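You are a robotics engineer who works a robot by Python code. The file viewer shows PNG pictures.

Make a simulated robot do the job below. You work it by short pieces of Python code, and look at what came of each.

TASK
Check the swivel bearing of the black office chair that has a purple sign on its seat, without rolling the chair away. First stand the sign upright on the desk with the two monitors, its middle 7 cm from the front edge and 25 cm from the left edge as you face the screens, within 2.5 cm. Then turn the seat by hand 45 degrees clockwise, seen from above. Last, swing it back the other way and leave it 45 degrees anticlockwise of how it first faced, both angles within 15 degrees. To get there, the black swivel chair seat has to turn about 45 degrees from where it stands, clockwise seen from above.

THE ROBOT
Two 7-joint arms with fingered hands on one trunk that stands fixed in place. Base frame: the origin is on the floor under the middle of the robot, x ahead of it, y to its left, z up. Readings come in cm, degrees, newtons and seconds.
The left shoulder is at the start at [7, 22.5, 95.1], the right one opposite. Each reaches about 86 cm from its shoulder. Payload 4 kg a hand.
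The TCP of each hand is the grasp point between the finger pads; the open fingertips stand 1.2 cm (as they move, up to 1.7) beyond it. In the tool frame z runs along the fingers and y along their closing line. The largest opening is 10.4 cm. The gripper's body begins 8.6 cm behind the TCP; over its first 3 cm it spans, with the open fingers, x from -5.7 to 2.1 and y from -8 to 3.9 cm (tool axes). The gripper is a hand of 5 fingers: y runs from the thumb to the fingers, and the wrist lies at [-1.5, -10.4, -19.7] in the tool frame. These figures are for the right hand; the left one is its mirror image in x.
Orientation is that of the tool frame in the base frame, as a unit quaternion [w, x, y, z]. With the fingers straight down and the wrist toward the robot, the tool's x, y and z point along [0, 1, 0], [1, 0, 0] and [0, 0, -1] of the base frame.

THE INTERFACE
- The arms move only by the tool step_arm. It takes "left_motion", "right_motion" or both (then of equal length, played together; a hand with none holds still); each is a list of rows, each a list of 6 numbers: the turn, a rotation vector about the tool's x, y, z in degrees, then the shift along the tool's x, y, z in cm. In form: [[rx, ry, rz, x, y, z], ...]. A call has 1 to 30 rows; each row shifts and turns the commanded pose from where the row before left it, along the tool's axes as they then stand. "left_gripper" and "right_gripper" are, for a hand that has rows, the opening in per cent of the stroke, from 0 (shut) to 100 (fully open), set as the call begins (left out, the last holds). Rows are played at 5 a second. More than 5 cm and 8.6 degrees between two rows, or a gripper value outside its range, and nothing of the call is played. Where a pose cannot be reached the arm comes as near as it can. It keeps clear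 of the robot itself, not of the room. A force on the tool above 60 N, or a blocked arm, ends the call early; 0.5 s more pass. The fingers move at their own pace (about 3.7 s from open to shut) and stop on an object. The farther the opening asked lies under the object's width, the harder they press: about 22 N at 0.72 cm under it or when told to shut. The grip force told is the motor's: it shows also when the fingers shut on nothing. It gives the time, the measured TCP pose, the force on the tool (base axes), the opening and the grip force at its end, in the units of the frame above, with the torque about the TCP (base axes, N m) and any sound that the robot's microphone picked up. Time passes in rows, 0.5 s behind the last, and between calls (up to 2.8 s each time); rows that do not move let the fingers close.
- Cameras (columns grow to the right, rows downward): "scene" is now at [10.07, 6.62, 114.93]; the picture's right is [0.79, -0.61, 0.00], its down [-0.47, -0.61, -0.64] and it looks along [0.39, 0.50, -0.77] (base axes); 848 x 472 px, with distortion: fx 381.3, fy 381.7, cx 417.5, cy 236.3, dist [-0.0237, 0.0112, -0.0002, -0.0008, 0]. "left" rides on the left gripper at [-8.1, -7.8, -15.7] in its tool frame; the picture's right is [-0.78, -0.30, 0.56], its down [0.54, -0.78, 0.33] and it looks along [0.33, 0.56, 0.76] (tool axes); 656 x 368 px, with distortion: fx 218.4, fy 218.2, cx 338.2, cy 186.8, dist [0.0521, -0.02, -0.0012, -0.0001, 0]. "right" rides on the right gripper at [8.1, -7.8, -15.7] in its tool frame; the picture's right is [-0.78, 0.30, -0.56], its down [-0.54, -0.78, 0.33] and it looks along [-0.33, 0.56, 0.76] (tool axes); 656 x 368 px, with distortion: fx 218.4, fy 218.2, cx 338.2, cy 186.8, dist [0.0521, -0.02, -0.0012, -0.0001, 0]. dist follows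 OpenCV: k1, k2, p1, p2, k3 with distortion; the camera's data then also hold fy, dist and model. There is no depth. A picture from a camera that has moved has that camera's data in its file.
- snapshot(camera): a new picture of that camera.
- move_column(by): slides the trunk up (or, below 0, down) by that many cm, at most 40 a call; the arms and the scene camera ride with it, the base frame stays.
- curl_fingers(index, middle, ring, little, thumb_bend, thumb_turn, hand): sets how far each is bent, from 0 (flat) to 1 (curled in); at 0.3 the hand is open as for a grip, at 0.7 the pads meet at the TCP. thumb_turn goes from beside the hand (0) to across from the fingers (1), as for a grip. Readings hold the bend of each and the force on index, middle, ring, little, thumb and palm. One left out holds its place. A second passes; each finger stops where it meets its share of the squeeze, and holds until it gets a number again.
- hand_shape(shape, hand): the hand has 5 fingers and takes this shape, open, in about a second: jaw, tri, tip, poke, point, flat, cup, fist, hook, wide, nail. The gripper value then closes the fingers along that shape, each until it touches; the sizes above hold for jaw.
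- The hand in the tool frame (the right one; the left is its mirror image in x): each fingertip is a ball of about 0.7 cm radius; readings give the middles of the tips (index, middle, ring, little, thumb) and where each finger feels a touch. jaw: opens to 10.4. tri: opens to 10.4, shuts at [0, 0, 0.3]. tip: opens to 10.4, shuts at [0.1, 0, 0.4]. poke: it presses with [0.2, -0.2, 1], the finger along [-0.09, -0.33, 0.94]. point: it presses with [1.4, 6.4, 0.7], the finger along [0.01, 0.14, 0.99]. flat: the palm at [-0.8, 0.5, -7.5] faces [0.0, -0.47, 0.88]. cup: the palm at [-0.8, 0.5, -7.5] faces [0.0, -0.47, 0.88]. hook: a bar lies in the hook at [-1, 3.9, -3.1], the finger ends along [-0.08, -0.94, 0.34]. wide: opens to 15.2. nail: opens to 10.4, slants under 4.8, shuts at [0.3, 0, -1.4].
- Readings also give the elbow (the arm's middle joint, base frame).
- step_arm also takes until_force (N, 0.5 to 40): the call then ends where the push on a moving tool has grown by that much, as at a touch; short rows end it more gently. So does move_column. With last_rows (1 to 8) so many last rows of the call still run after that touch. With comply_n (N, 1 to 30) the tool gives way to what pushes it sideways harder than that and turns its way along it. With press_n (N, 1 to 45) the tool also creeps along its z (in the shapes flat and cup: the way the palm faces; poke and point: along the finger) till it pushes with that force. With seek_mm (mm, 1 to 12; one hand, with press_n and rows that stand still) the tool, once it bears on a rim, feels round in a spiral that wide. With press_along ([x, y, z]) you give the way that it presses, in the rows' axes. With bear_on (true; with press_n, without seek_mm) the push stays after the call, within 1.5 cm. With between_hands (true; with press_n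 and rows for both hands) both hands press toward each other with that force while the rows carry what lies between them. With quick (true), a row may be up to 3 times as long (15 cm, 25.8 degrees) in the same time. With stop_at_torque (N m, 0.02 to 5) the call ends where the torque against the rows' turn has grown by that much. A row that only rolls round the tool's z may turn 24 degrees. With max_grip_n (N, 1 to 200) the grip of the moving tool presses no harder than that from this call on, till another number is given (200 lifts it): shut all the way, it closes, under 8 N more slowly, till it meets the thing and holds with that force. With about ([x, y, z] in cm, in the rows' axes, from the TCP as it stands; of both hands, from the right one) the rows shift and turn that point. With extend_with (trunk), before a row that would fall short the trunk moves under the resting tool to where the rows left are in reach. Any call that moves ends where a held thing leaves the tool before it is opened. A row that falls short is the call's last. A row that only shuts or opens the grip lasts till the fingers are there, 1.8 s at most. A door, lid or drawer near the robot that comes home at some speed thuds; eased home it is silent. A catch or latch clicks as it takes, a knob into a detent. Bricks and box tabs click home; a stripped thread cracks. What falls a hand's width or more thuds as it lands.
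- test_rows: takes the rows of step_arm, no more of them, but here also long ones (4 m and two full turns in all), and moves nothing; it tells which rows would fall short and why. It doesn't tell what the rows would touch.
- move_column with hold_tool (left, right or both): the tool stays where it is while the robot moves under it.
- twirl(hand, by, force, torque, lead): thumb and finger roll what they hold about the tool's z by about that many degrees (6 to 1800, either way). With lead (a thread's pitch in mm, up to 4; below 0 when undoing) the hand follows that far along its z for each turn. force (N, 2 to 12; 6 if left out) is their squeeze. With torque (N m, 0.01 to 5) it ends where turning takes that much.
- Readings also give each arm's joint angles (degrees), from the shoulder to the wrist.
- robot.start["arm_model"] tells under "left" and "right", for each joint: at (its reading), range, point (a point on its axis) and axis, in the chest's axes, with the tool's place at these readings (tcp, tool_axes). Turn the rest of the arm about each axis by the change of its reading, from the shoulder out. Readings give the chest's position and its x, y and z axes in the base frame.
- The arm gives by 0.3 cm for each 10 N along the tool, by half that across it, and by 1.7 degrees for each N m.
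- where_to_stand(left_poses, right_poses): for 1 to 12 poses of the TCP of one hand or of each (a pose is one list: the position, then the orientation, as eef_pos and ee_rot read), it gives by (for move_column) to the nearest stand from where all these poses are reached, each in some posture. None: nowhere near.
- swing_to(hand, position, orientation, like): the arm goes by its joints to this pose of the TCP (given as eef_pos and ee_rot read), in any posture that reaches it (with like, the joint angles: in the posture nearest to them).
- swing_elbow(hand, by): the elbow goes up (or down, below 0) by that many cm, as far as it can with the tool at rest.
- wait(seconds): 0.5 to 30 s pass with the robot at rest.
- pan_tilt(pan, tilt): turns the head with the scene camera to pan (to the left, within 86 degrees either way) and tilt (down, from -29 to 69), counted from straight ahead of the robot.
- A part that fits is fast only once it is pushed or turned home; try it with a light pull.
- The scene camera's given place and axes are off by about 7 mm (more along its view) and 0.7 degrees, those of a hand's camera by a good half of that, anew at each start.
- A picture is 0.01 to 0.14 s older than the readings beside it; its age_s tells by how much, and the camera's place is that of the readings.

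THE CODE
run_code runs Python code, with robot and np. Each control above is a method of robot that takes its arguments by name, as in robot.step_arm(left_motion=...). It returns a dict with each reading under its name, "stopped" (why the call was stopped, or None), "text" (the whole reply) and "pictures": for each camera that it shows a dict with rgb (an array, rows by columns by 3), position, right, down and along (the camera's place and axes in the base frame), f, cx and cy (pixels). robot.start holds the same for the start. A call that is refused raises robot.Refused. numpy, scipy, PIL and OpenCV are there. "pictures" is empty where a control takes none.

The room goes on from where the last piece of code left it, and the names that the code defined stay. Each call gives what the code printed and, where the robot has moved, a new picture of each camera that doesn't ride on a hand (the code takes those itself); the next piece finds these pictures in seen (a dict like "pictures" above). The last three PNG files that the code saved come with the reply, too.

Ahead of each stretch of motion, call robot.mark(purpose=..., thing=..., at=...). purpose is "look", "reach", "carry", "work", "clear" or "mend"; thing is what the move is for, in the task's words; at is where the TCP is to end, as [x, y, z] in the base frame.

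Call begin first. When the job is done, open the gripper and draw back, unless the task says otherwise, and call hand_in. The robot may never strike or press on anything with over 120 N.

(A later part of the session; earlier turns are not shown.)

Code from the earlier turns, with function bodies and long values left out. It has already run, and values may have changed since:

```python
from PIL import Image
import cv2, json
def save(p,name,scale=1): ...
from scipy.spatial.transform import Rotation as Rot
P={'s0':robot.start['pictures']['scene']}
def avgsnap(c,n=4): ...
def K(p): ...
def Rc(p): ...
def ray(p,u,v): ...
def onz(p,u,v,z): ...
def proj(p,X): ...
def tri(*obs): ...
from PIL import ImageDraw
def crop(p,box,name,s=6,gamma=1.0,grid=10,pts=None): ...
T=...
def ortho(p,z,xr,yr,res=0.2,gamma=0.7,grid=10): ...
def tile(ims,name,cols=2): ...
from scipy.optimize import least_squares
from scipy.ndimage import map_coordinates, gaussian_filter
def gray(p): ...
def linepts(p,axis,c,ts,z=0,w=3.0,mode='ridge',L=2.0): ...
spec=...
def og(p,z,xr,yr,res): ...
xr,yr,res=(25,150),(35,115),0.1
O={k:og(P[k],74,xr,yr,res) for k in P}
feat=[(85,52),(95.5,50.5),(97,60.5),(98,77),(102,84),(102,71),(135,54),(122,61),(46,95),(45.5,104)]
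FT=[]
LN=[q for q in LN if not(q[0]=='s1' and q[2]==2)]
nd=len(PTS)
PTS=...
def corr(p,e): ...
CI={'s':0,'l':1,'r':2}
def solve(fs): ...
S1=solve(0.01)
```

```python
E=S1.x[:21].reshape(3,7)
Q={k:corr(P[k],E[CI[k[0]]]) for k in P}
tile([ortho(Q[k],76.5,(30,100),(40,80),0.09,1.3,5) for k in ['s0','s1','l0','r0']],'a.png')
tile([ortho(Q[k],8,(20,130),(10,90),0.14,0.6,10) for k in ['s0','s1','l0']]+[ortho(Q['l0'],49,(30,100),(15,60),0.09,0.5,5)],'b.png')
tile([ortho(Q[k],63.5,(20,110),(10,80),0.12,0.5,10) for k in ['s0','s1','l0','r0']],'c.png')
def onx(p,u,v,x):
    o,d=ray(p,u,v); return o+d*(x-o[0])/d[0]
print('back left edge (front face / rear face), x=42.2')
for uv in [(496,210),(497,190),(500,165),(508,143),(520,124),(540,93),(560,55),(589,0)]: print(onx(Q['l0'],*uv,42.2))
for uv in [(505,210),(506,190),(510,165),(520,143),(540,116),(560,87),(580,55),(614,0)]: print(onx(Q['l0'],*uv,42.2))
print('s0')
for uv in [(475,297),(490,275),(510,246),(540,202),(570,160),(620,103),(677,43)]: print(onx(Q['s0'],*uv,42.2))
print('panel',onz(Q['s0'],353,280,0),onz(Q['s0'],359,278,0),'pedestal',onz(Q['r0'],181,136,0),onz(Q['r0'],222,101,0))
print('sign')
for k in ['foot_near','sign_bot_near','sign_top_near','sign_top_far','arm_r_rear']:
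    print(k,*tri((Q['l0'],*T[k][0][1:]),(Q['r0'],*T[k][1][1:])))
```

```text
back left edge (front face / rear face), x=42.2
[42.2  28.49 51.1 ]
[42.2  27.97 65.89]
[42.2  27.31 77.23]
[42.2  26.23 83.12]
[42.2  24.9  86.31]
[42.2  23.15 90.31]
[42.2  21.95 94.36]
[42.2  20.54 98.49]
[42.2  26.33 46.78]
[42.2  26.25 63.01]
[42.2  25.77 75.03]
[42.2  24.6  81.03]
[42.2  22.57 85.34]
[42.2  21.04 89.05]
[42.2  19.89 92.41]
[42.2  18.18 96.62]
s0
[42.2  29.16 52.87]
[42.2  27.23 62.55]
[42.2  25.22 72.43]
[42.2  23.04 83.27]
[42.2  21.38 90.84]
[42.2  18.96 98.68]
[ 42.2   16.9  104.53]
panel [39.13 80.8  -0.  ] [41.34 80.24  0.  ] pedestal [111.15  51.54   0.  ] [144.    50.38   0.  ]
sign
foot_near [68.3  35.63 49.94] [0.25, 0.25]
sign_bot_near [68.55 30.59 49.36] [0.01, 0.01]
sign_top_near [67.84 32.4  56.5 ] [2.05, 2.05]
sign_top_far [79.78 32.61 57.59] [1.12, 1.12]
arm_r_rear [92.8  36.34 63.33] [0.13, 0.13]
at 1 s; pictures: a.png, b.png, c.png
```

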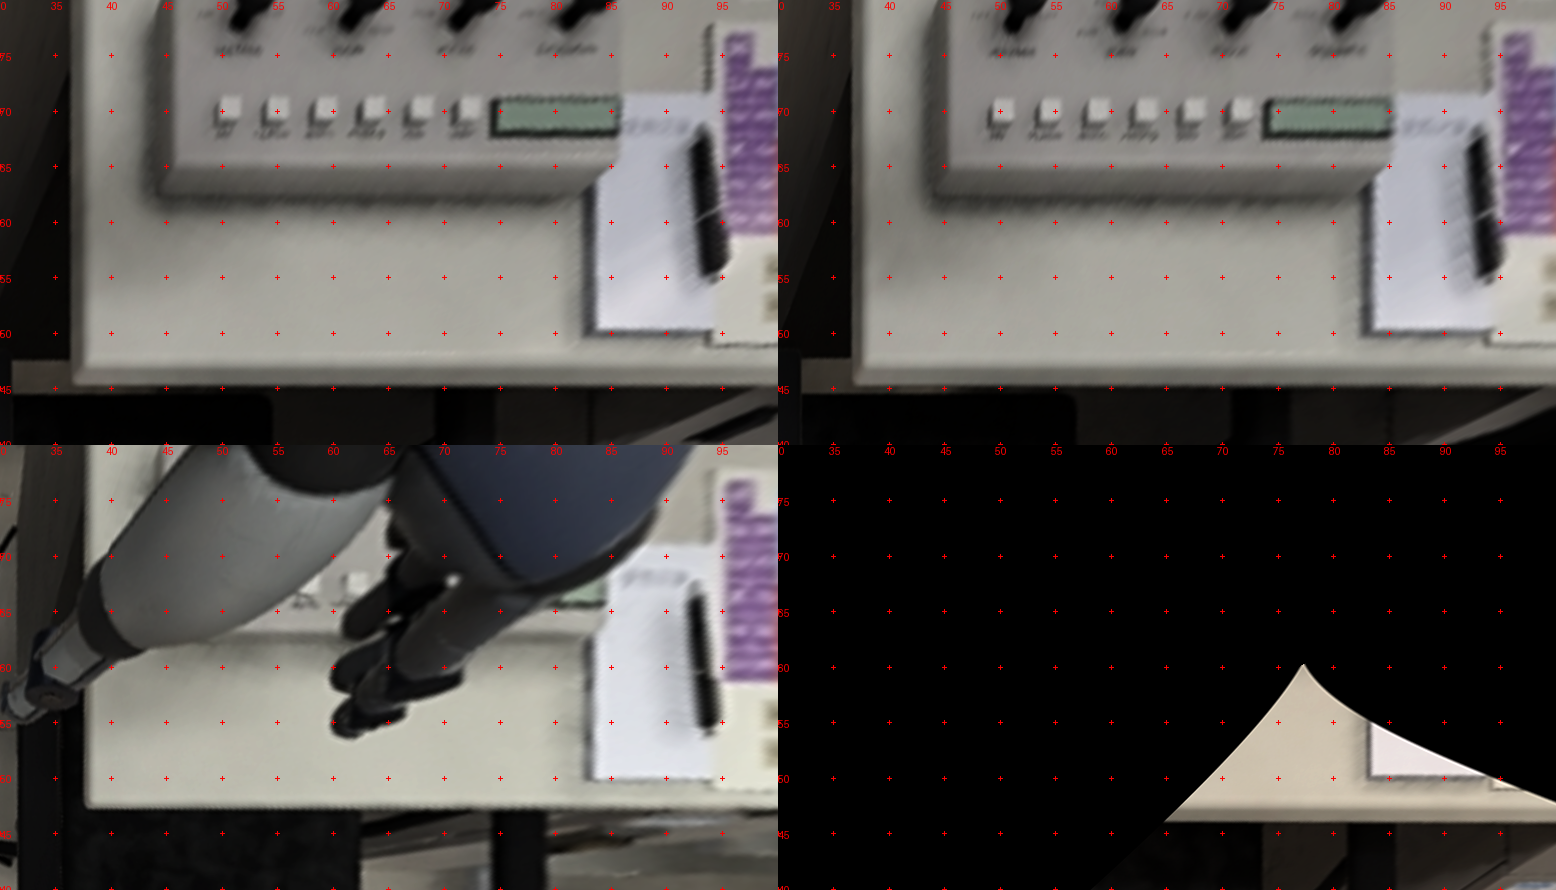

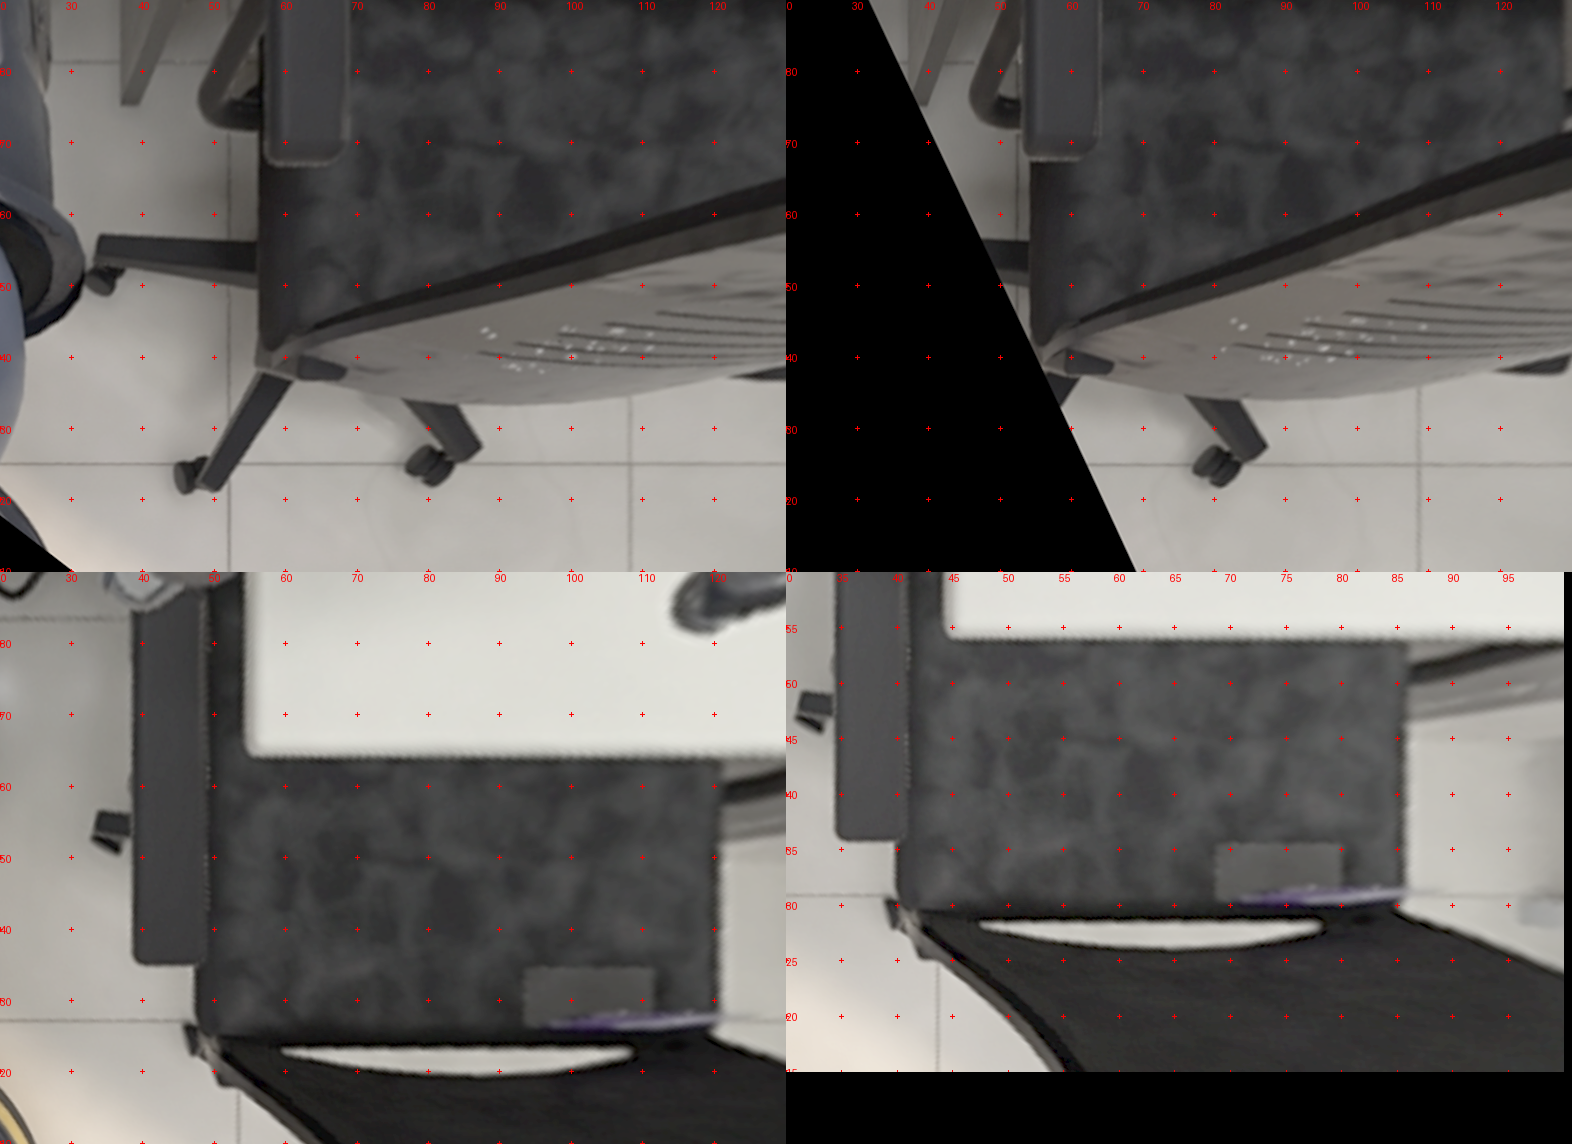

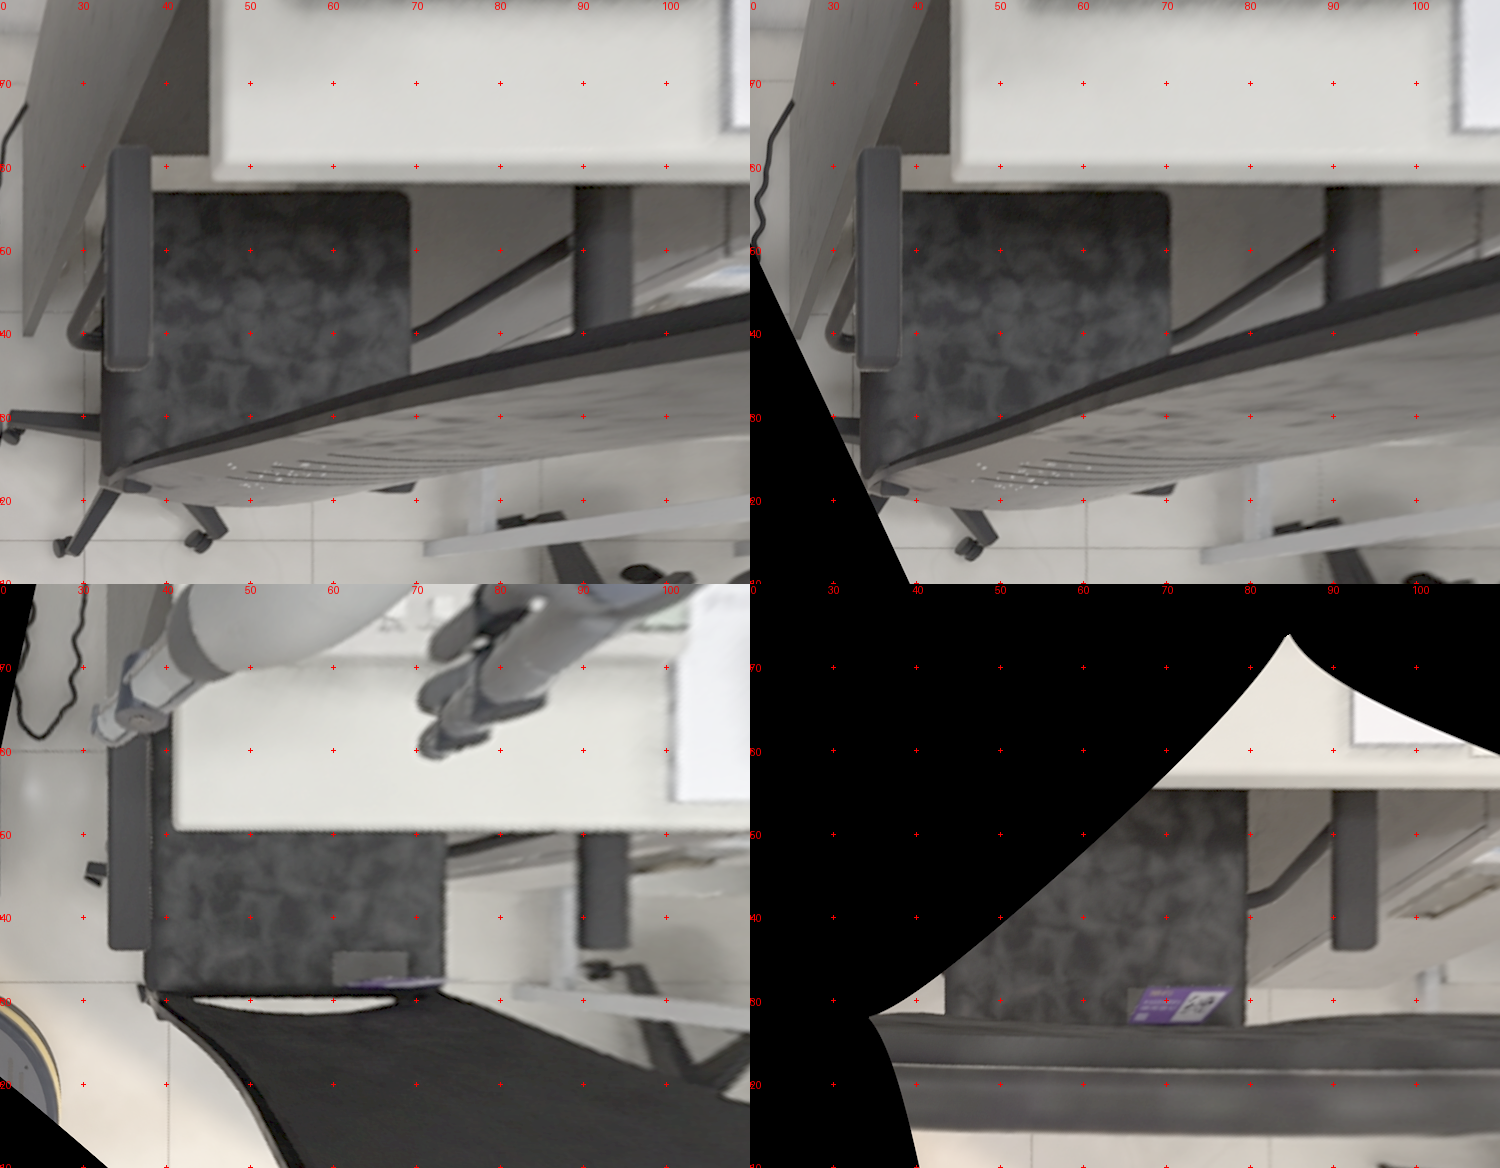

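```python
AM=robot.start['arm_model']
def fk(hand,q,cz=95.0):
    m=AM[hand];R=np.eye(3);t=np.zeros(3);pts=[];axs=[]
    for i in range(7):
        p=np.array(m['point'][i]);a=np.array(m['axis'][i]);a=a/np.linalg.norm(a)
        pts.append(R@p+t);axs.append(R@a)
        Ri=Rot.from_rotvec(a*np.radians(q[i]-m['at'][i])).as_matrix()
        t=R@(p-Ri@p)+t;R=R@Ri
    c=np.array([0,0.08,cz])
    return R@np.array(m['tcp'])+t+c,R@np.array(m['tool_axes']).T,np.array(pts)+c,np.array(axs)
def ik(hand,pos,R,q0,cz=95.0,w=0.01):
    lo,hi=np.array(AM[hand]['range']).T
    def f(q):
        p,Rq,_,_=fk(hand,q,cz)
        return np.r_[p-pos,np.degrees(Rot.from_matrix(Rq@R.T).as_rotvec())*0.5,(q-q0)*w]
    S=least_squares(f,np.clip(q0,lo+2.1,hi-2.1),bounds=(lo+2,hi-2))
    return S.x,np.linalg.norm(S.fun[:6])
print(fk('left',AM['left']['at']))
a,b=onx(Q['r0'],138,176,68.55),onx(Q['r0'],175,142.5,79.7)
print(a,b,onz(Q['r0'],183.5,165,49.4),onz(Q['l0'],403,135,49.5),onz(Q['l0'],419,156.5,49.5),proj(Q['l0'],[a,b]))
print('panel top',onx(Q['s0'],316,100,39.1))
o=robot.test_rows(left_motion=[[0,0,0,-5,10,0]]);print(o)
crop(P['r0'],(120,130,210,210),'b.png',12,0.5)
crop(Q['l0'],(380,100,460,180),'a.png',12,0.5,pts=[a,b,[68.55,30.6,49.4],[79.7,30.6,49.4]])
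```

```text
(array([ 35.14,  45.18, 101.45]), array([[ 0.,  1., -0.],
       [ 1., -0., -0.],
       [-0., -0., -1.]]), array([[  6.99,  15.56,  95.01],
       [  6.99,  22.56,  95.01],
       [  7.01,  32.46,  94.94],
       [  8.17,  55.57,  96.42],
       [ 13.73,  54.  , 104.73],
       [ 24.7 ,  46.69, 121.18],
       [ 28.01,  46.69, 116.79]]), array([[ 0.  , -1.  , -0.  ],
       [ 0.97, -0.  ,  0.24],
       [-0.  , -1.  ,  0.01],
       [ 0.83, -0.01, -0.56],
       [-0.52,  0.35, -0.78],
       [-0.29, -0.93, -0.22],
       [-0.6 ,  0.  ,  0.8 ]]))
[68.55 32.85 59.91] [79.7  32.79 59.81] [79.68 30.52 49.4 ] [79.69 35.58 49.5 ] [68.36 35.45 49.5 ] [[416.77 135.5 ]
 [399.92 113.3 ]]
panel top [39.1  80.61 71.36]
{'stopped': None, 'text': 'every row is in reach\nleft fingertips at the last pose, as now bent (base frame): [[51.0, 39.5, 101.2], [51.1, 41.2, 101.1], [51.2, 42.9, 101.5], [50.9, 44.4, 103.4], [39.3, 40.1, 101.3]]', 'every row is in reach': '', 'left fingertips at the last pose, as now bent (base frame)': [[51.0, 39.5, 101.2], [51.1, 41.2, 101.1], [51.2, 42.9, 101.5], [50.9, 44.4, 103.4], [39.3, 40.1, 101.3]], 'pictures': {}}
at 1 s; pictures: scene, b.png, a.png
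```

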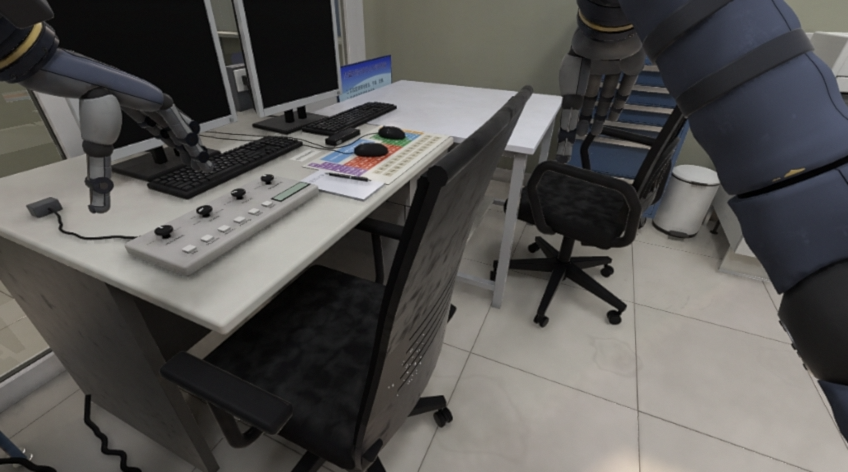

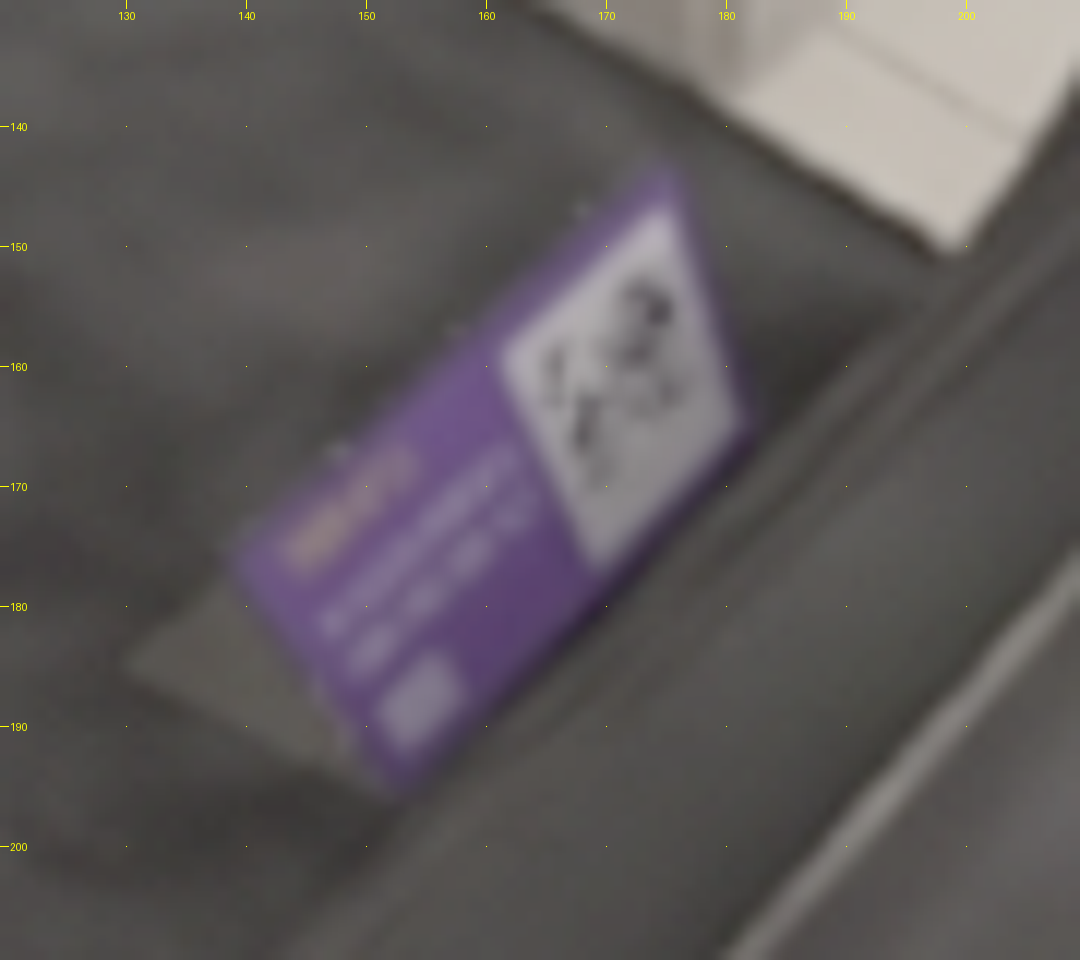

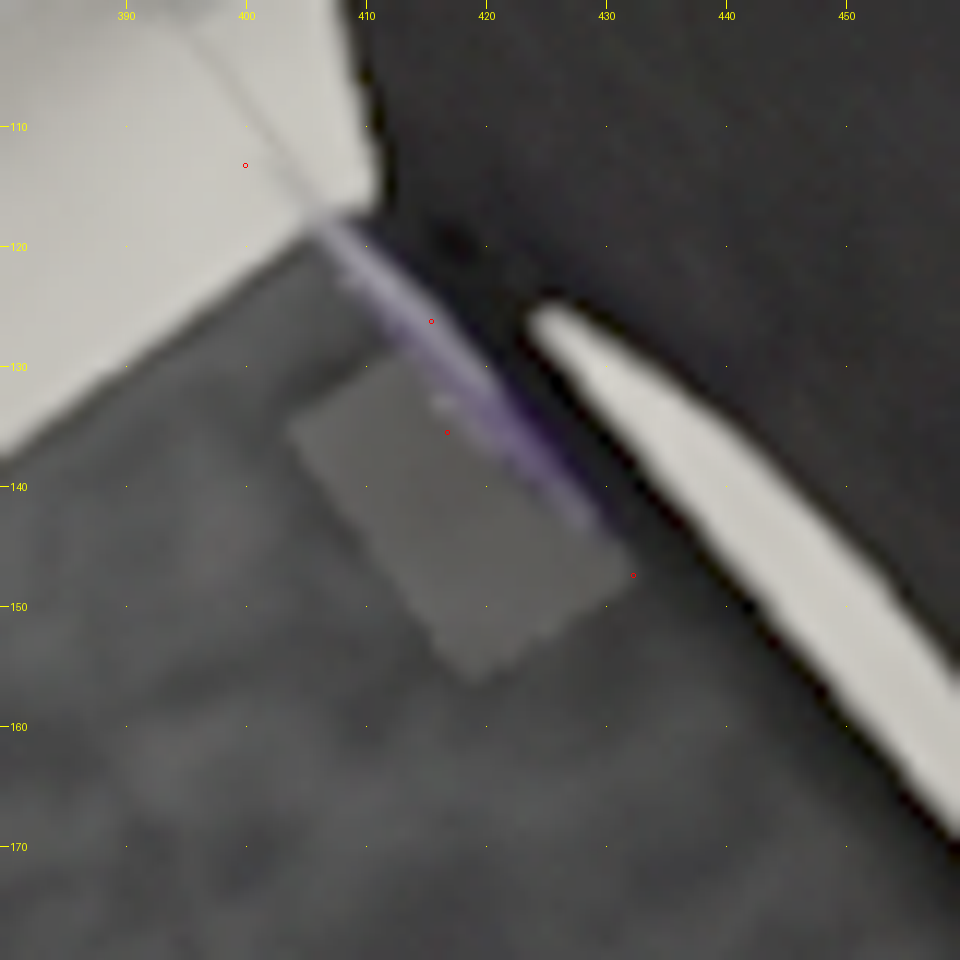

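```python
def dens(pts,n=30):
    pts=np.array(pts,float);return np.vstack([np.linspace(pts[i],pts[i+1],n) for i in range(len(pts)-1)])
lf=[(496,210),(497,190),(500,165),(508,143),(520,124),(540,93),(560,55),(589,0)]
sf=dens([(468,318),(475,297),(490,275),(510,246),(540,202),(570,160),(620,103),(677,43)])
for uv in lf:
    c=[tri((Q['l0'],*uv),(Q['s0'],*w)) for w in sf];i=np.argmin([k[1][0] for k in c]);print(c[i])
def overlay(p,sph,name,s=2,g=0.6):
    im=Image.fromarray(((p['rgb']/255.)**g*255).astype(np.uint8));im=im.resize((im.width*s,im.height*s));d=ImageDraw.Draw(im)
    for c,r_ in sph:
        v=c-p['position'];L=np.linalg.norm(v);v/=L
        if v@p['along']<0.45: continue
        a=np.cross(v,[0,0,1]);a/=np.linalg.norm(a);b=np.cross(v,a)
        t=np.linspace(0,2*np.pi,40)[:,None];W=c+r_*(np.cos(t)*a+np.sin(t)*b)
        d.line([tuple(q) for q in proj(p,W)*s],fill=(0,255,0))
    im.save(name)
sph=[]
for h in ['left','right']:
    p_,R_,pts,ax=fk(h,AM[h]['at'])
    el,wr=pts[3],pts[5]
    sph+=[(el,6)]+[(el+(wr-el)*t,4.5) for t in (.3,.55,.8,1)]+[(wr-ax[6]*t,3.5) for t in (5.5,9)]
    sph+=[(p_+R_@np.array([-8.1 if h=='left' else 8.1,-7.8,-15.7]),2.5)]
overlay(Q['s0'],sph,'a.png');overlay(Q['s1'],sph,'b.png')
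```

```text
(array([41.68, 28.8 , 53.36]), [0.02, 0.02])
(array([43.06, 27.43, 62.78]), [0.03, 0.03])
(array([44.19, 25.98, 71.69]), [0.04, 0.04])
(array([44.27, 24.71, 78.38]), [0.03, 0.03])
(array([43.78, 23.59, 82.94]), [0.01, 0.01])
(array([43.2 , 22.2 , 88.42]), [0.03, 0.03])
(array([43.15, 20.98, 92.92]), [0.03, 0.03])
(array([43.05, 19.57, 97.34]), [0.04, 0.04])
at 1 s; pictures: a.png, b.png
```

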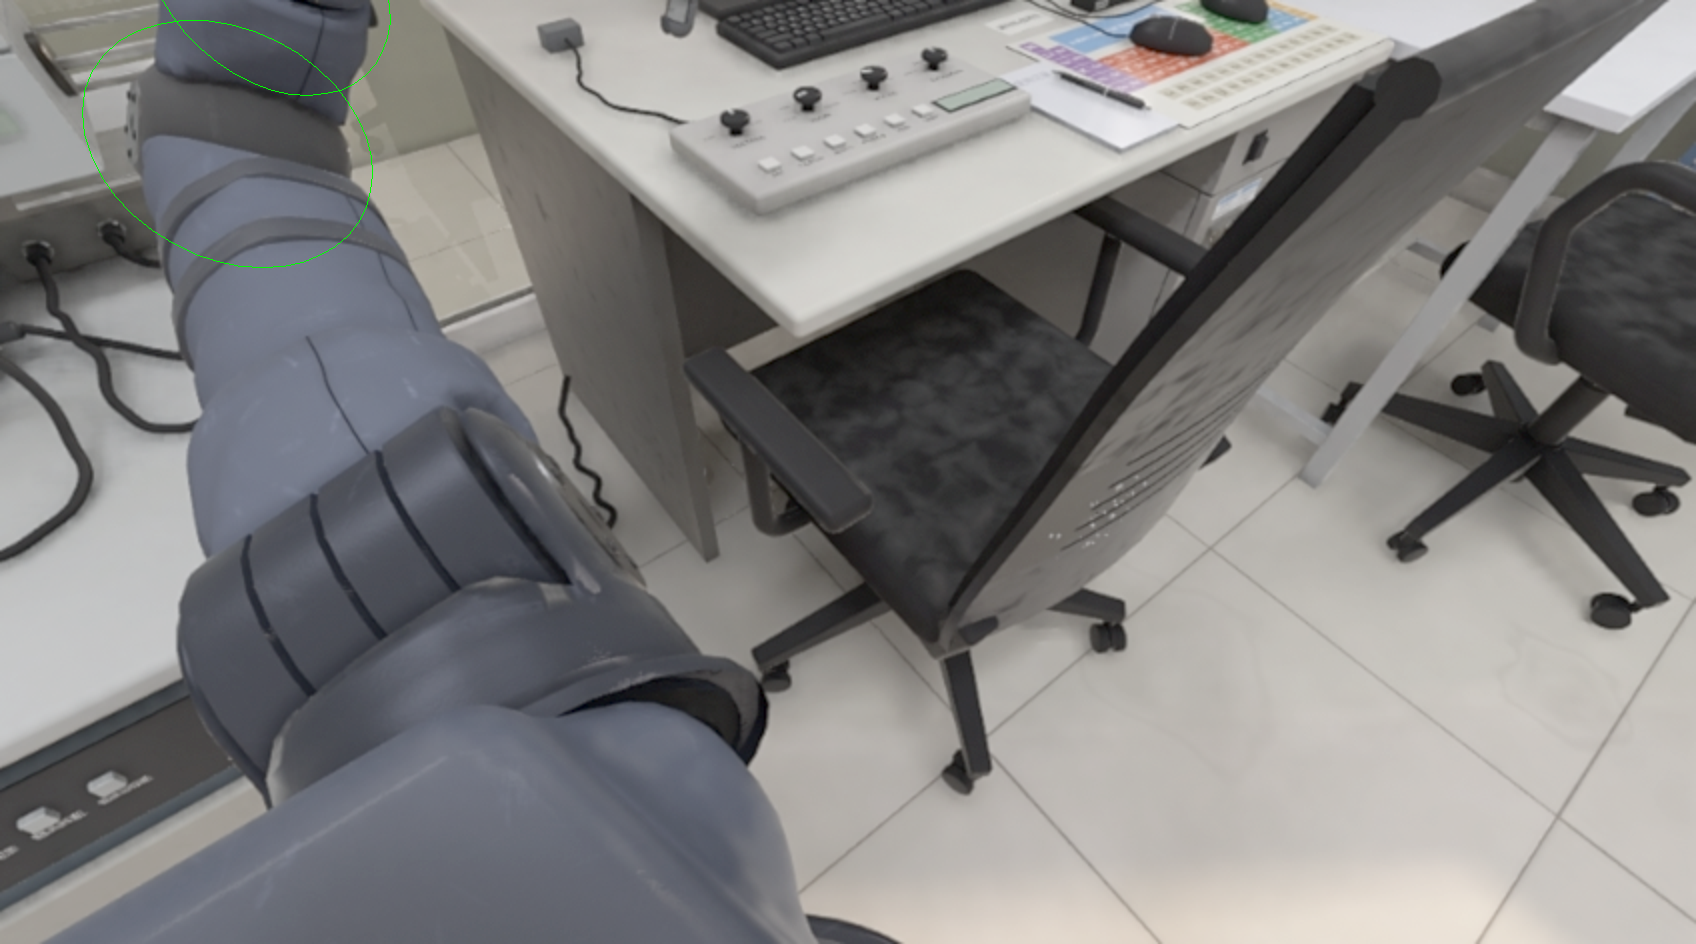

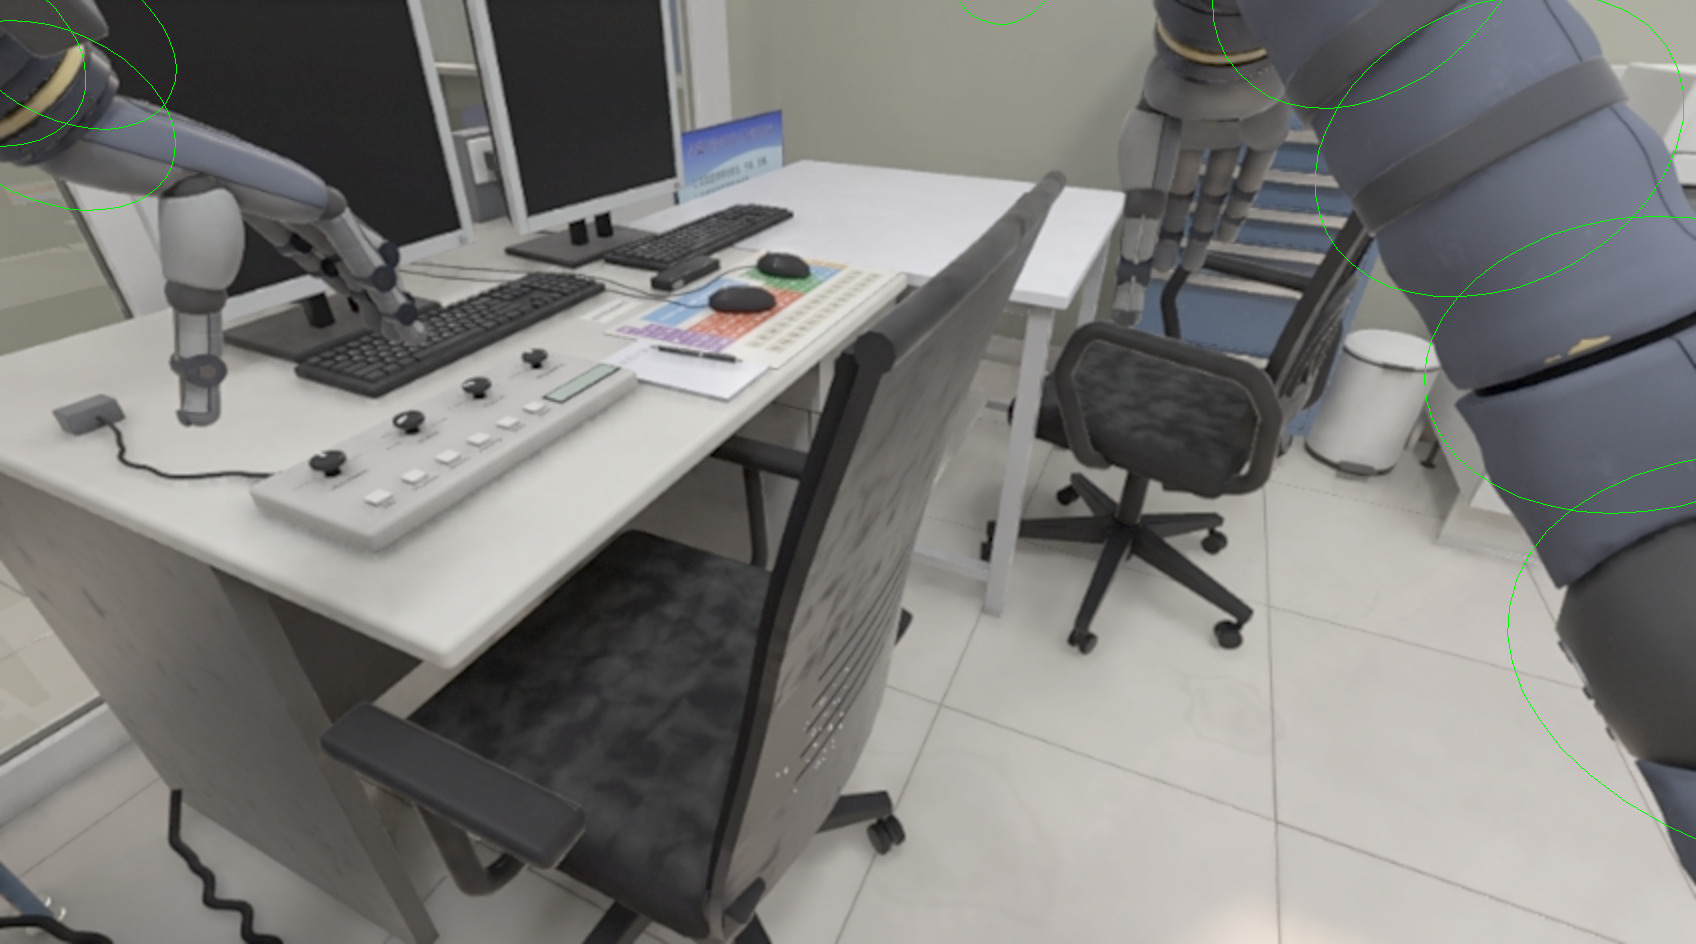

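```python
from scipy.spatial import cKDTree
AX=np.array([64.2,50.0,0])
zs=[44,53,63,72,78,83,88,93,97.3,104.5,106];yf=[29.3,28.8,27.4,26,24.7,23.6,22.2,21,19.6,17,16.3];hw=[22.7,22.7,21.8,21,21,21.2,21.6,21.8,22,22,22];cv_=[3,3,2.6,2.2,2,1.8,1.5,1,.6,0,0]
BK=[]
for z in np.arange(44,106.1,1):
    for u in np.linspace(-1,1,45):
        for t in (0,1.2,2.4):
            BK.append([64.2+u*np.interp(z,zs,hw),np.interp(z,zs,yf)-np.interp(z,zs,cv_)*(1-u*u)-t,z])
BK=np.array(BK);BT=cKDTree(BK)
def boxd(X,lo,hi):
    lo=np.array(lo);hi=np.array(hi);d=np.maximum(lo-X,X-hi);return np.linalg.norm(np.maximum(d,0),axis=1)+np.minimum(d.max(1),0)
def Rz(a): return Rot.from_euler('z',a,degrees=True).as_matrix()
def Rx(a): return Rot.from_euler('x',a,degrees=True).as_matrix()
def Ry(a): return Rot.from_euler('y',a,degrees=True).as_matrix()
def env(X,th=0):
    C=(X-AX)@Rz(th)+AX
    return dict(back=BT.query(C)[0],desk=boxd(X,(37.7,47.3,73.5),(140,140,76.5)),seat=boxd(C,(41,29,40),(87,77,49.4)),
      armL=boxd(C,(33,36,45),(38.2,62.5,63.7)),armR=boxd(C,(90,36,45),(95.2,62.5,63.7)),panel=boxd(X,(44,62,76),(83,81,82)),ltable=boxd(X,(-80,52,0),(22,150,78)))
def body(hand,q,cz,op=3):
    p,R,pts,ax=fk(hand,q,cz);sh,el,wr=pts[1],pts[3],pts[5];m=-1 if hand=='left' else 1
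    S=[('up',sh+(el-sh)*t,5.2) for t in (0,.25,.5,.75)]+[('elb',el,5.3)]+[('fore',el+(wr-el)*t,4.3) for t in (.15,.3,.45,.6,.75,.88)]+[('wr',wr,4.5),('ring',wr-ax[6]*5.5,3.3)]
    H=[('cam',(8.1,-7.8,-15.7),2.3),('palm',(0,-3.5,-11),2.3),('palm',(-3.3,-3.5,-11),2.3),('palm',(.5,0,-9),1.8),('palm',(-4,0,-9),1.8),('kn',(1.2,2.5,-7.3),1.3),('kn',(-4.7,2.2,-7.5),1.3),
       ('pip',(1,2.6+op*.3,-3.5),1.1),('pip',(-4.4,2.6+op*.3,-4.2),1.1),('tip',(.6,.7+op/2,.4),.8),('tip',(-2.8,.8+op/2,0),.8),('tip',(-4.3,1+op/2,-1.3),.8),('th',(0,-.8-op/2,.3),.9),('th',(0,-2.5-op*.3,-3.5),1.2),('th',(.3,-3.7,-7),1.8)]
    S+=[(n,p+R@(np.array(c)*[m,1,1]),r_) for n,c,r_ in H]
    return S
def clear(hand,q,cz=95,th=0,op=3,n=3,skip=()):
    S=[s_ for s_ in body(hand,q,cz,op) if s_[0] not in skip];X=np.array([s_[1] for s_ in S]);rr=np.array([s_[2] for s_ in S])
    out=[]
    for k,d in env(X,th).items():
        d=d-rr;i=d.argmin();out.append((round(float(d[i]),1),k,S[i][0]))
    return sorted(out)[:n]
def Rgr(opt,al,be,ga=0):
    R0=np.array([[-1,0,0],[0,1,0],[0,0,-1.]]).T if opt=='A' else np.array([[1,0,0],[0,-1,0],[0,0,-1.]]).T
    return Rz(ga)@Rx(-al)@Ry(-be)@R0
qL0=np.array(AM['left']['at']);qR0=np.array(AM['right']['at'])
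rng=np.random.default_rng(0)
def sols(hand,pos,R,cz,n=14):
    lo,hi=np.array(AM[hand]['range']).T;out=[]
    for i in range(n):
        q,e=ik(hand,pos,R,np.array(AM[hand]['at']) if i==0 else rng.uniform(lo,hi),cz,0.002)
        if e<0.15: out.append(q)
    return out
for opt,al,be,ga in [('A',12,30,0),('A',22,30,0),('A',20,45,-15),('B',12,20,0),('B',12,35,0),('B',12,50,0),('B',12,70,0),('B',6,35,0),('B',6,50,8)]:
    pos=np.array([72,32.2,57]);R=Rgr(opt,al,be,ga)
    ss=sols('left',pos,R,95)
    print(opt,al,be,ga,len(ss),'wrist',pos+R@[1.5,-10.4,-19.7])
    ss.sort(key=lambda q:-clear('left',q)[0][0])
    for q in ss[:2]: print('   ',q.round(0),fk('left',q)[2][3],clear('left',q))
```

```text
A 12 30 0 11 wrist [60.85 25.42 75.12]
    [ 43.  15. -22.  60.  -6. -78. 115.] [30.23 30.21 72.78] [(-2.4, 'back', 'wr'), (5.0, 'seat', 'tip'), (5.8, 'armL', 'elb')]
    [  53.   27.  -53.   60. -162.   77.  -49.] [31.78 36.07 77.8 ] [(-2.4, 'back', 'wr'), (5.0, 'seat', 'tip'), (7.5, 'desk', 'elb')]
A 22 30 0 6 wrist [60.85 28.67 76.02]
    [  87.   30. -127.   60.   73.  -48.  153.] [36.18 37.88 92.55] [(0.9, 'back', 'wr'), (4.6, 'seat', 'tip'), (11.8, 'desk', 'fore')]
    [ 43.  15. -16.  60.   2. -77. 111.] [30.02 30.83 72.77] [(0.0, 'back', 'fore'), (4.6, 'seat', 'tip'), (5.6, 'armL', 'elb')]
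A 20 45 -15 8 wrist [56.13 30.89 72.65]
    [  41.   35.  -43.   71. -161.   57.  -52.] [26.53 40.13 74.95] [(2.3, 'back', 'wr'), (4.0, 'seat', 'tip'), (5.9, 'desk', 'fore')]
    [ 42.  35. -45.  70.  20. -56. 128.] [26.6  40.3  75.17] [(2.3, 'back', 'wr'), (4.0, 'seat', 'tip'), (5.8, 'desk', 'fore')]
B 12 20 0 0 wrist [66.67 46.33 73.45]
B 12 35 0 9 wrist [61.93 45.91 71.46]
    [  61.   21.    4.   11.   68.  -73. -140.] [34.89 34.56 81.94] [(-2.1, 'desk', 'wr'), (2.9, 'back', 'pip'), (6.0, 'seat', 'th')]
    [ 67.  18.  90.   6. 162.  74.  34.] [35.19 34.88 82.93] [(-2.1, 'desk', 'wr'), (2.9, 'back', 'pip'), (6.0, 'seat', 'th')]
B 12 50 0 11 wrist [57.87 45.24 68.35]
    [  42.   21.    5.   38.   80.  -68. -142.] [29.16 34.58 73.63] [(1.0, 'desk', 'wr'), (2.7, 'back', 'pip'), (4.1, 'armL', 'fore')]
    [ 43.  28. -16.  38. -79.  60.  38.] [28.46 37.58 74.85] [(1.0, 'desk', 'fore'), (2.7, 'back', 'pip'), (4.6, 'armL', 'fore')]
B 12 70 0 9 wrist [54.   44.07 62.81]
    [ 41.  38. -49.  44. -19.  43.  -2.] [25.68 41.48 75.37] [(1.5, 'seat', 'cam'), (1.7, 'armL', 'fore'), (1.7, 'desk', 'fore')]
    [ 39.  36. -44.  44. -25.  44.   0.] [25.47 41.06 74.77] [(1.4, 'armL', 'fore'), (1.5, 'seat', 'cam'), (2.1, 'desk', 'fore')]
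B 6 35 0 10 wrist [61.93 44.32 72.82]
    [  54.   22.   -4.   28.   70.  -72. -130.] [32.94 34.64 78.46] [(-1.5, 'desk', 'wr'), (2.6, 'back', 'pip'), (6.2, 'seat', 'th')]
    [  55.   14.   28.   28. -141.   79.   45.] [34.15 31.63 78.47] [(-1.5, 'desk', 'wr'), (2.6, 'back', 'pip'), (6.2, 'seat', 'th')]
B 6 50 8 8 wrist [56.37 41.91 69.65]
    [  35.   23.   -3.   54.   77.  -55. -127.] [26.02 35.33 71.18] [(2.0, 'back', 'pip'), (2.1, 'desk', 'wr'), (2.7, 'armL', 'fore')]
    [  36.   28.  -12.   54.   85.  -50. -126.] [25.7  37.44 72.18] [(2.0, 'back', 'pip'), (2.1, 'desk', 'wr'), (3.2, 'armL', 'fore')]
at 1 s; pictures: none, as the robot has not moved
```

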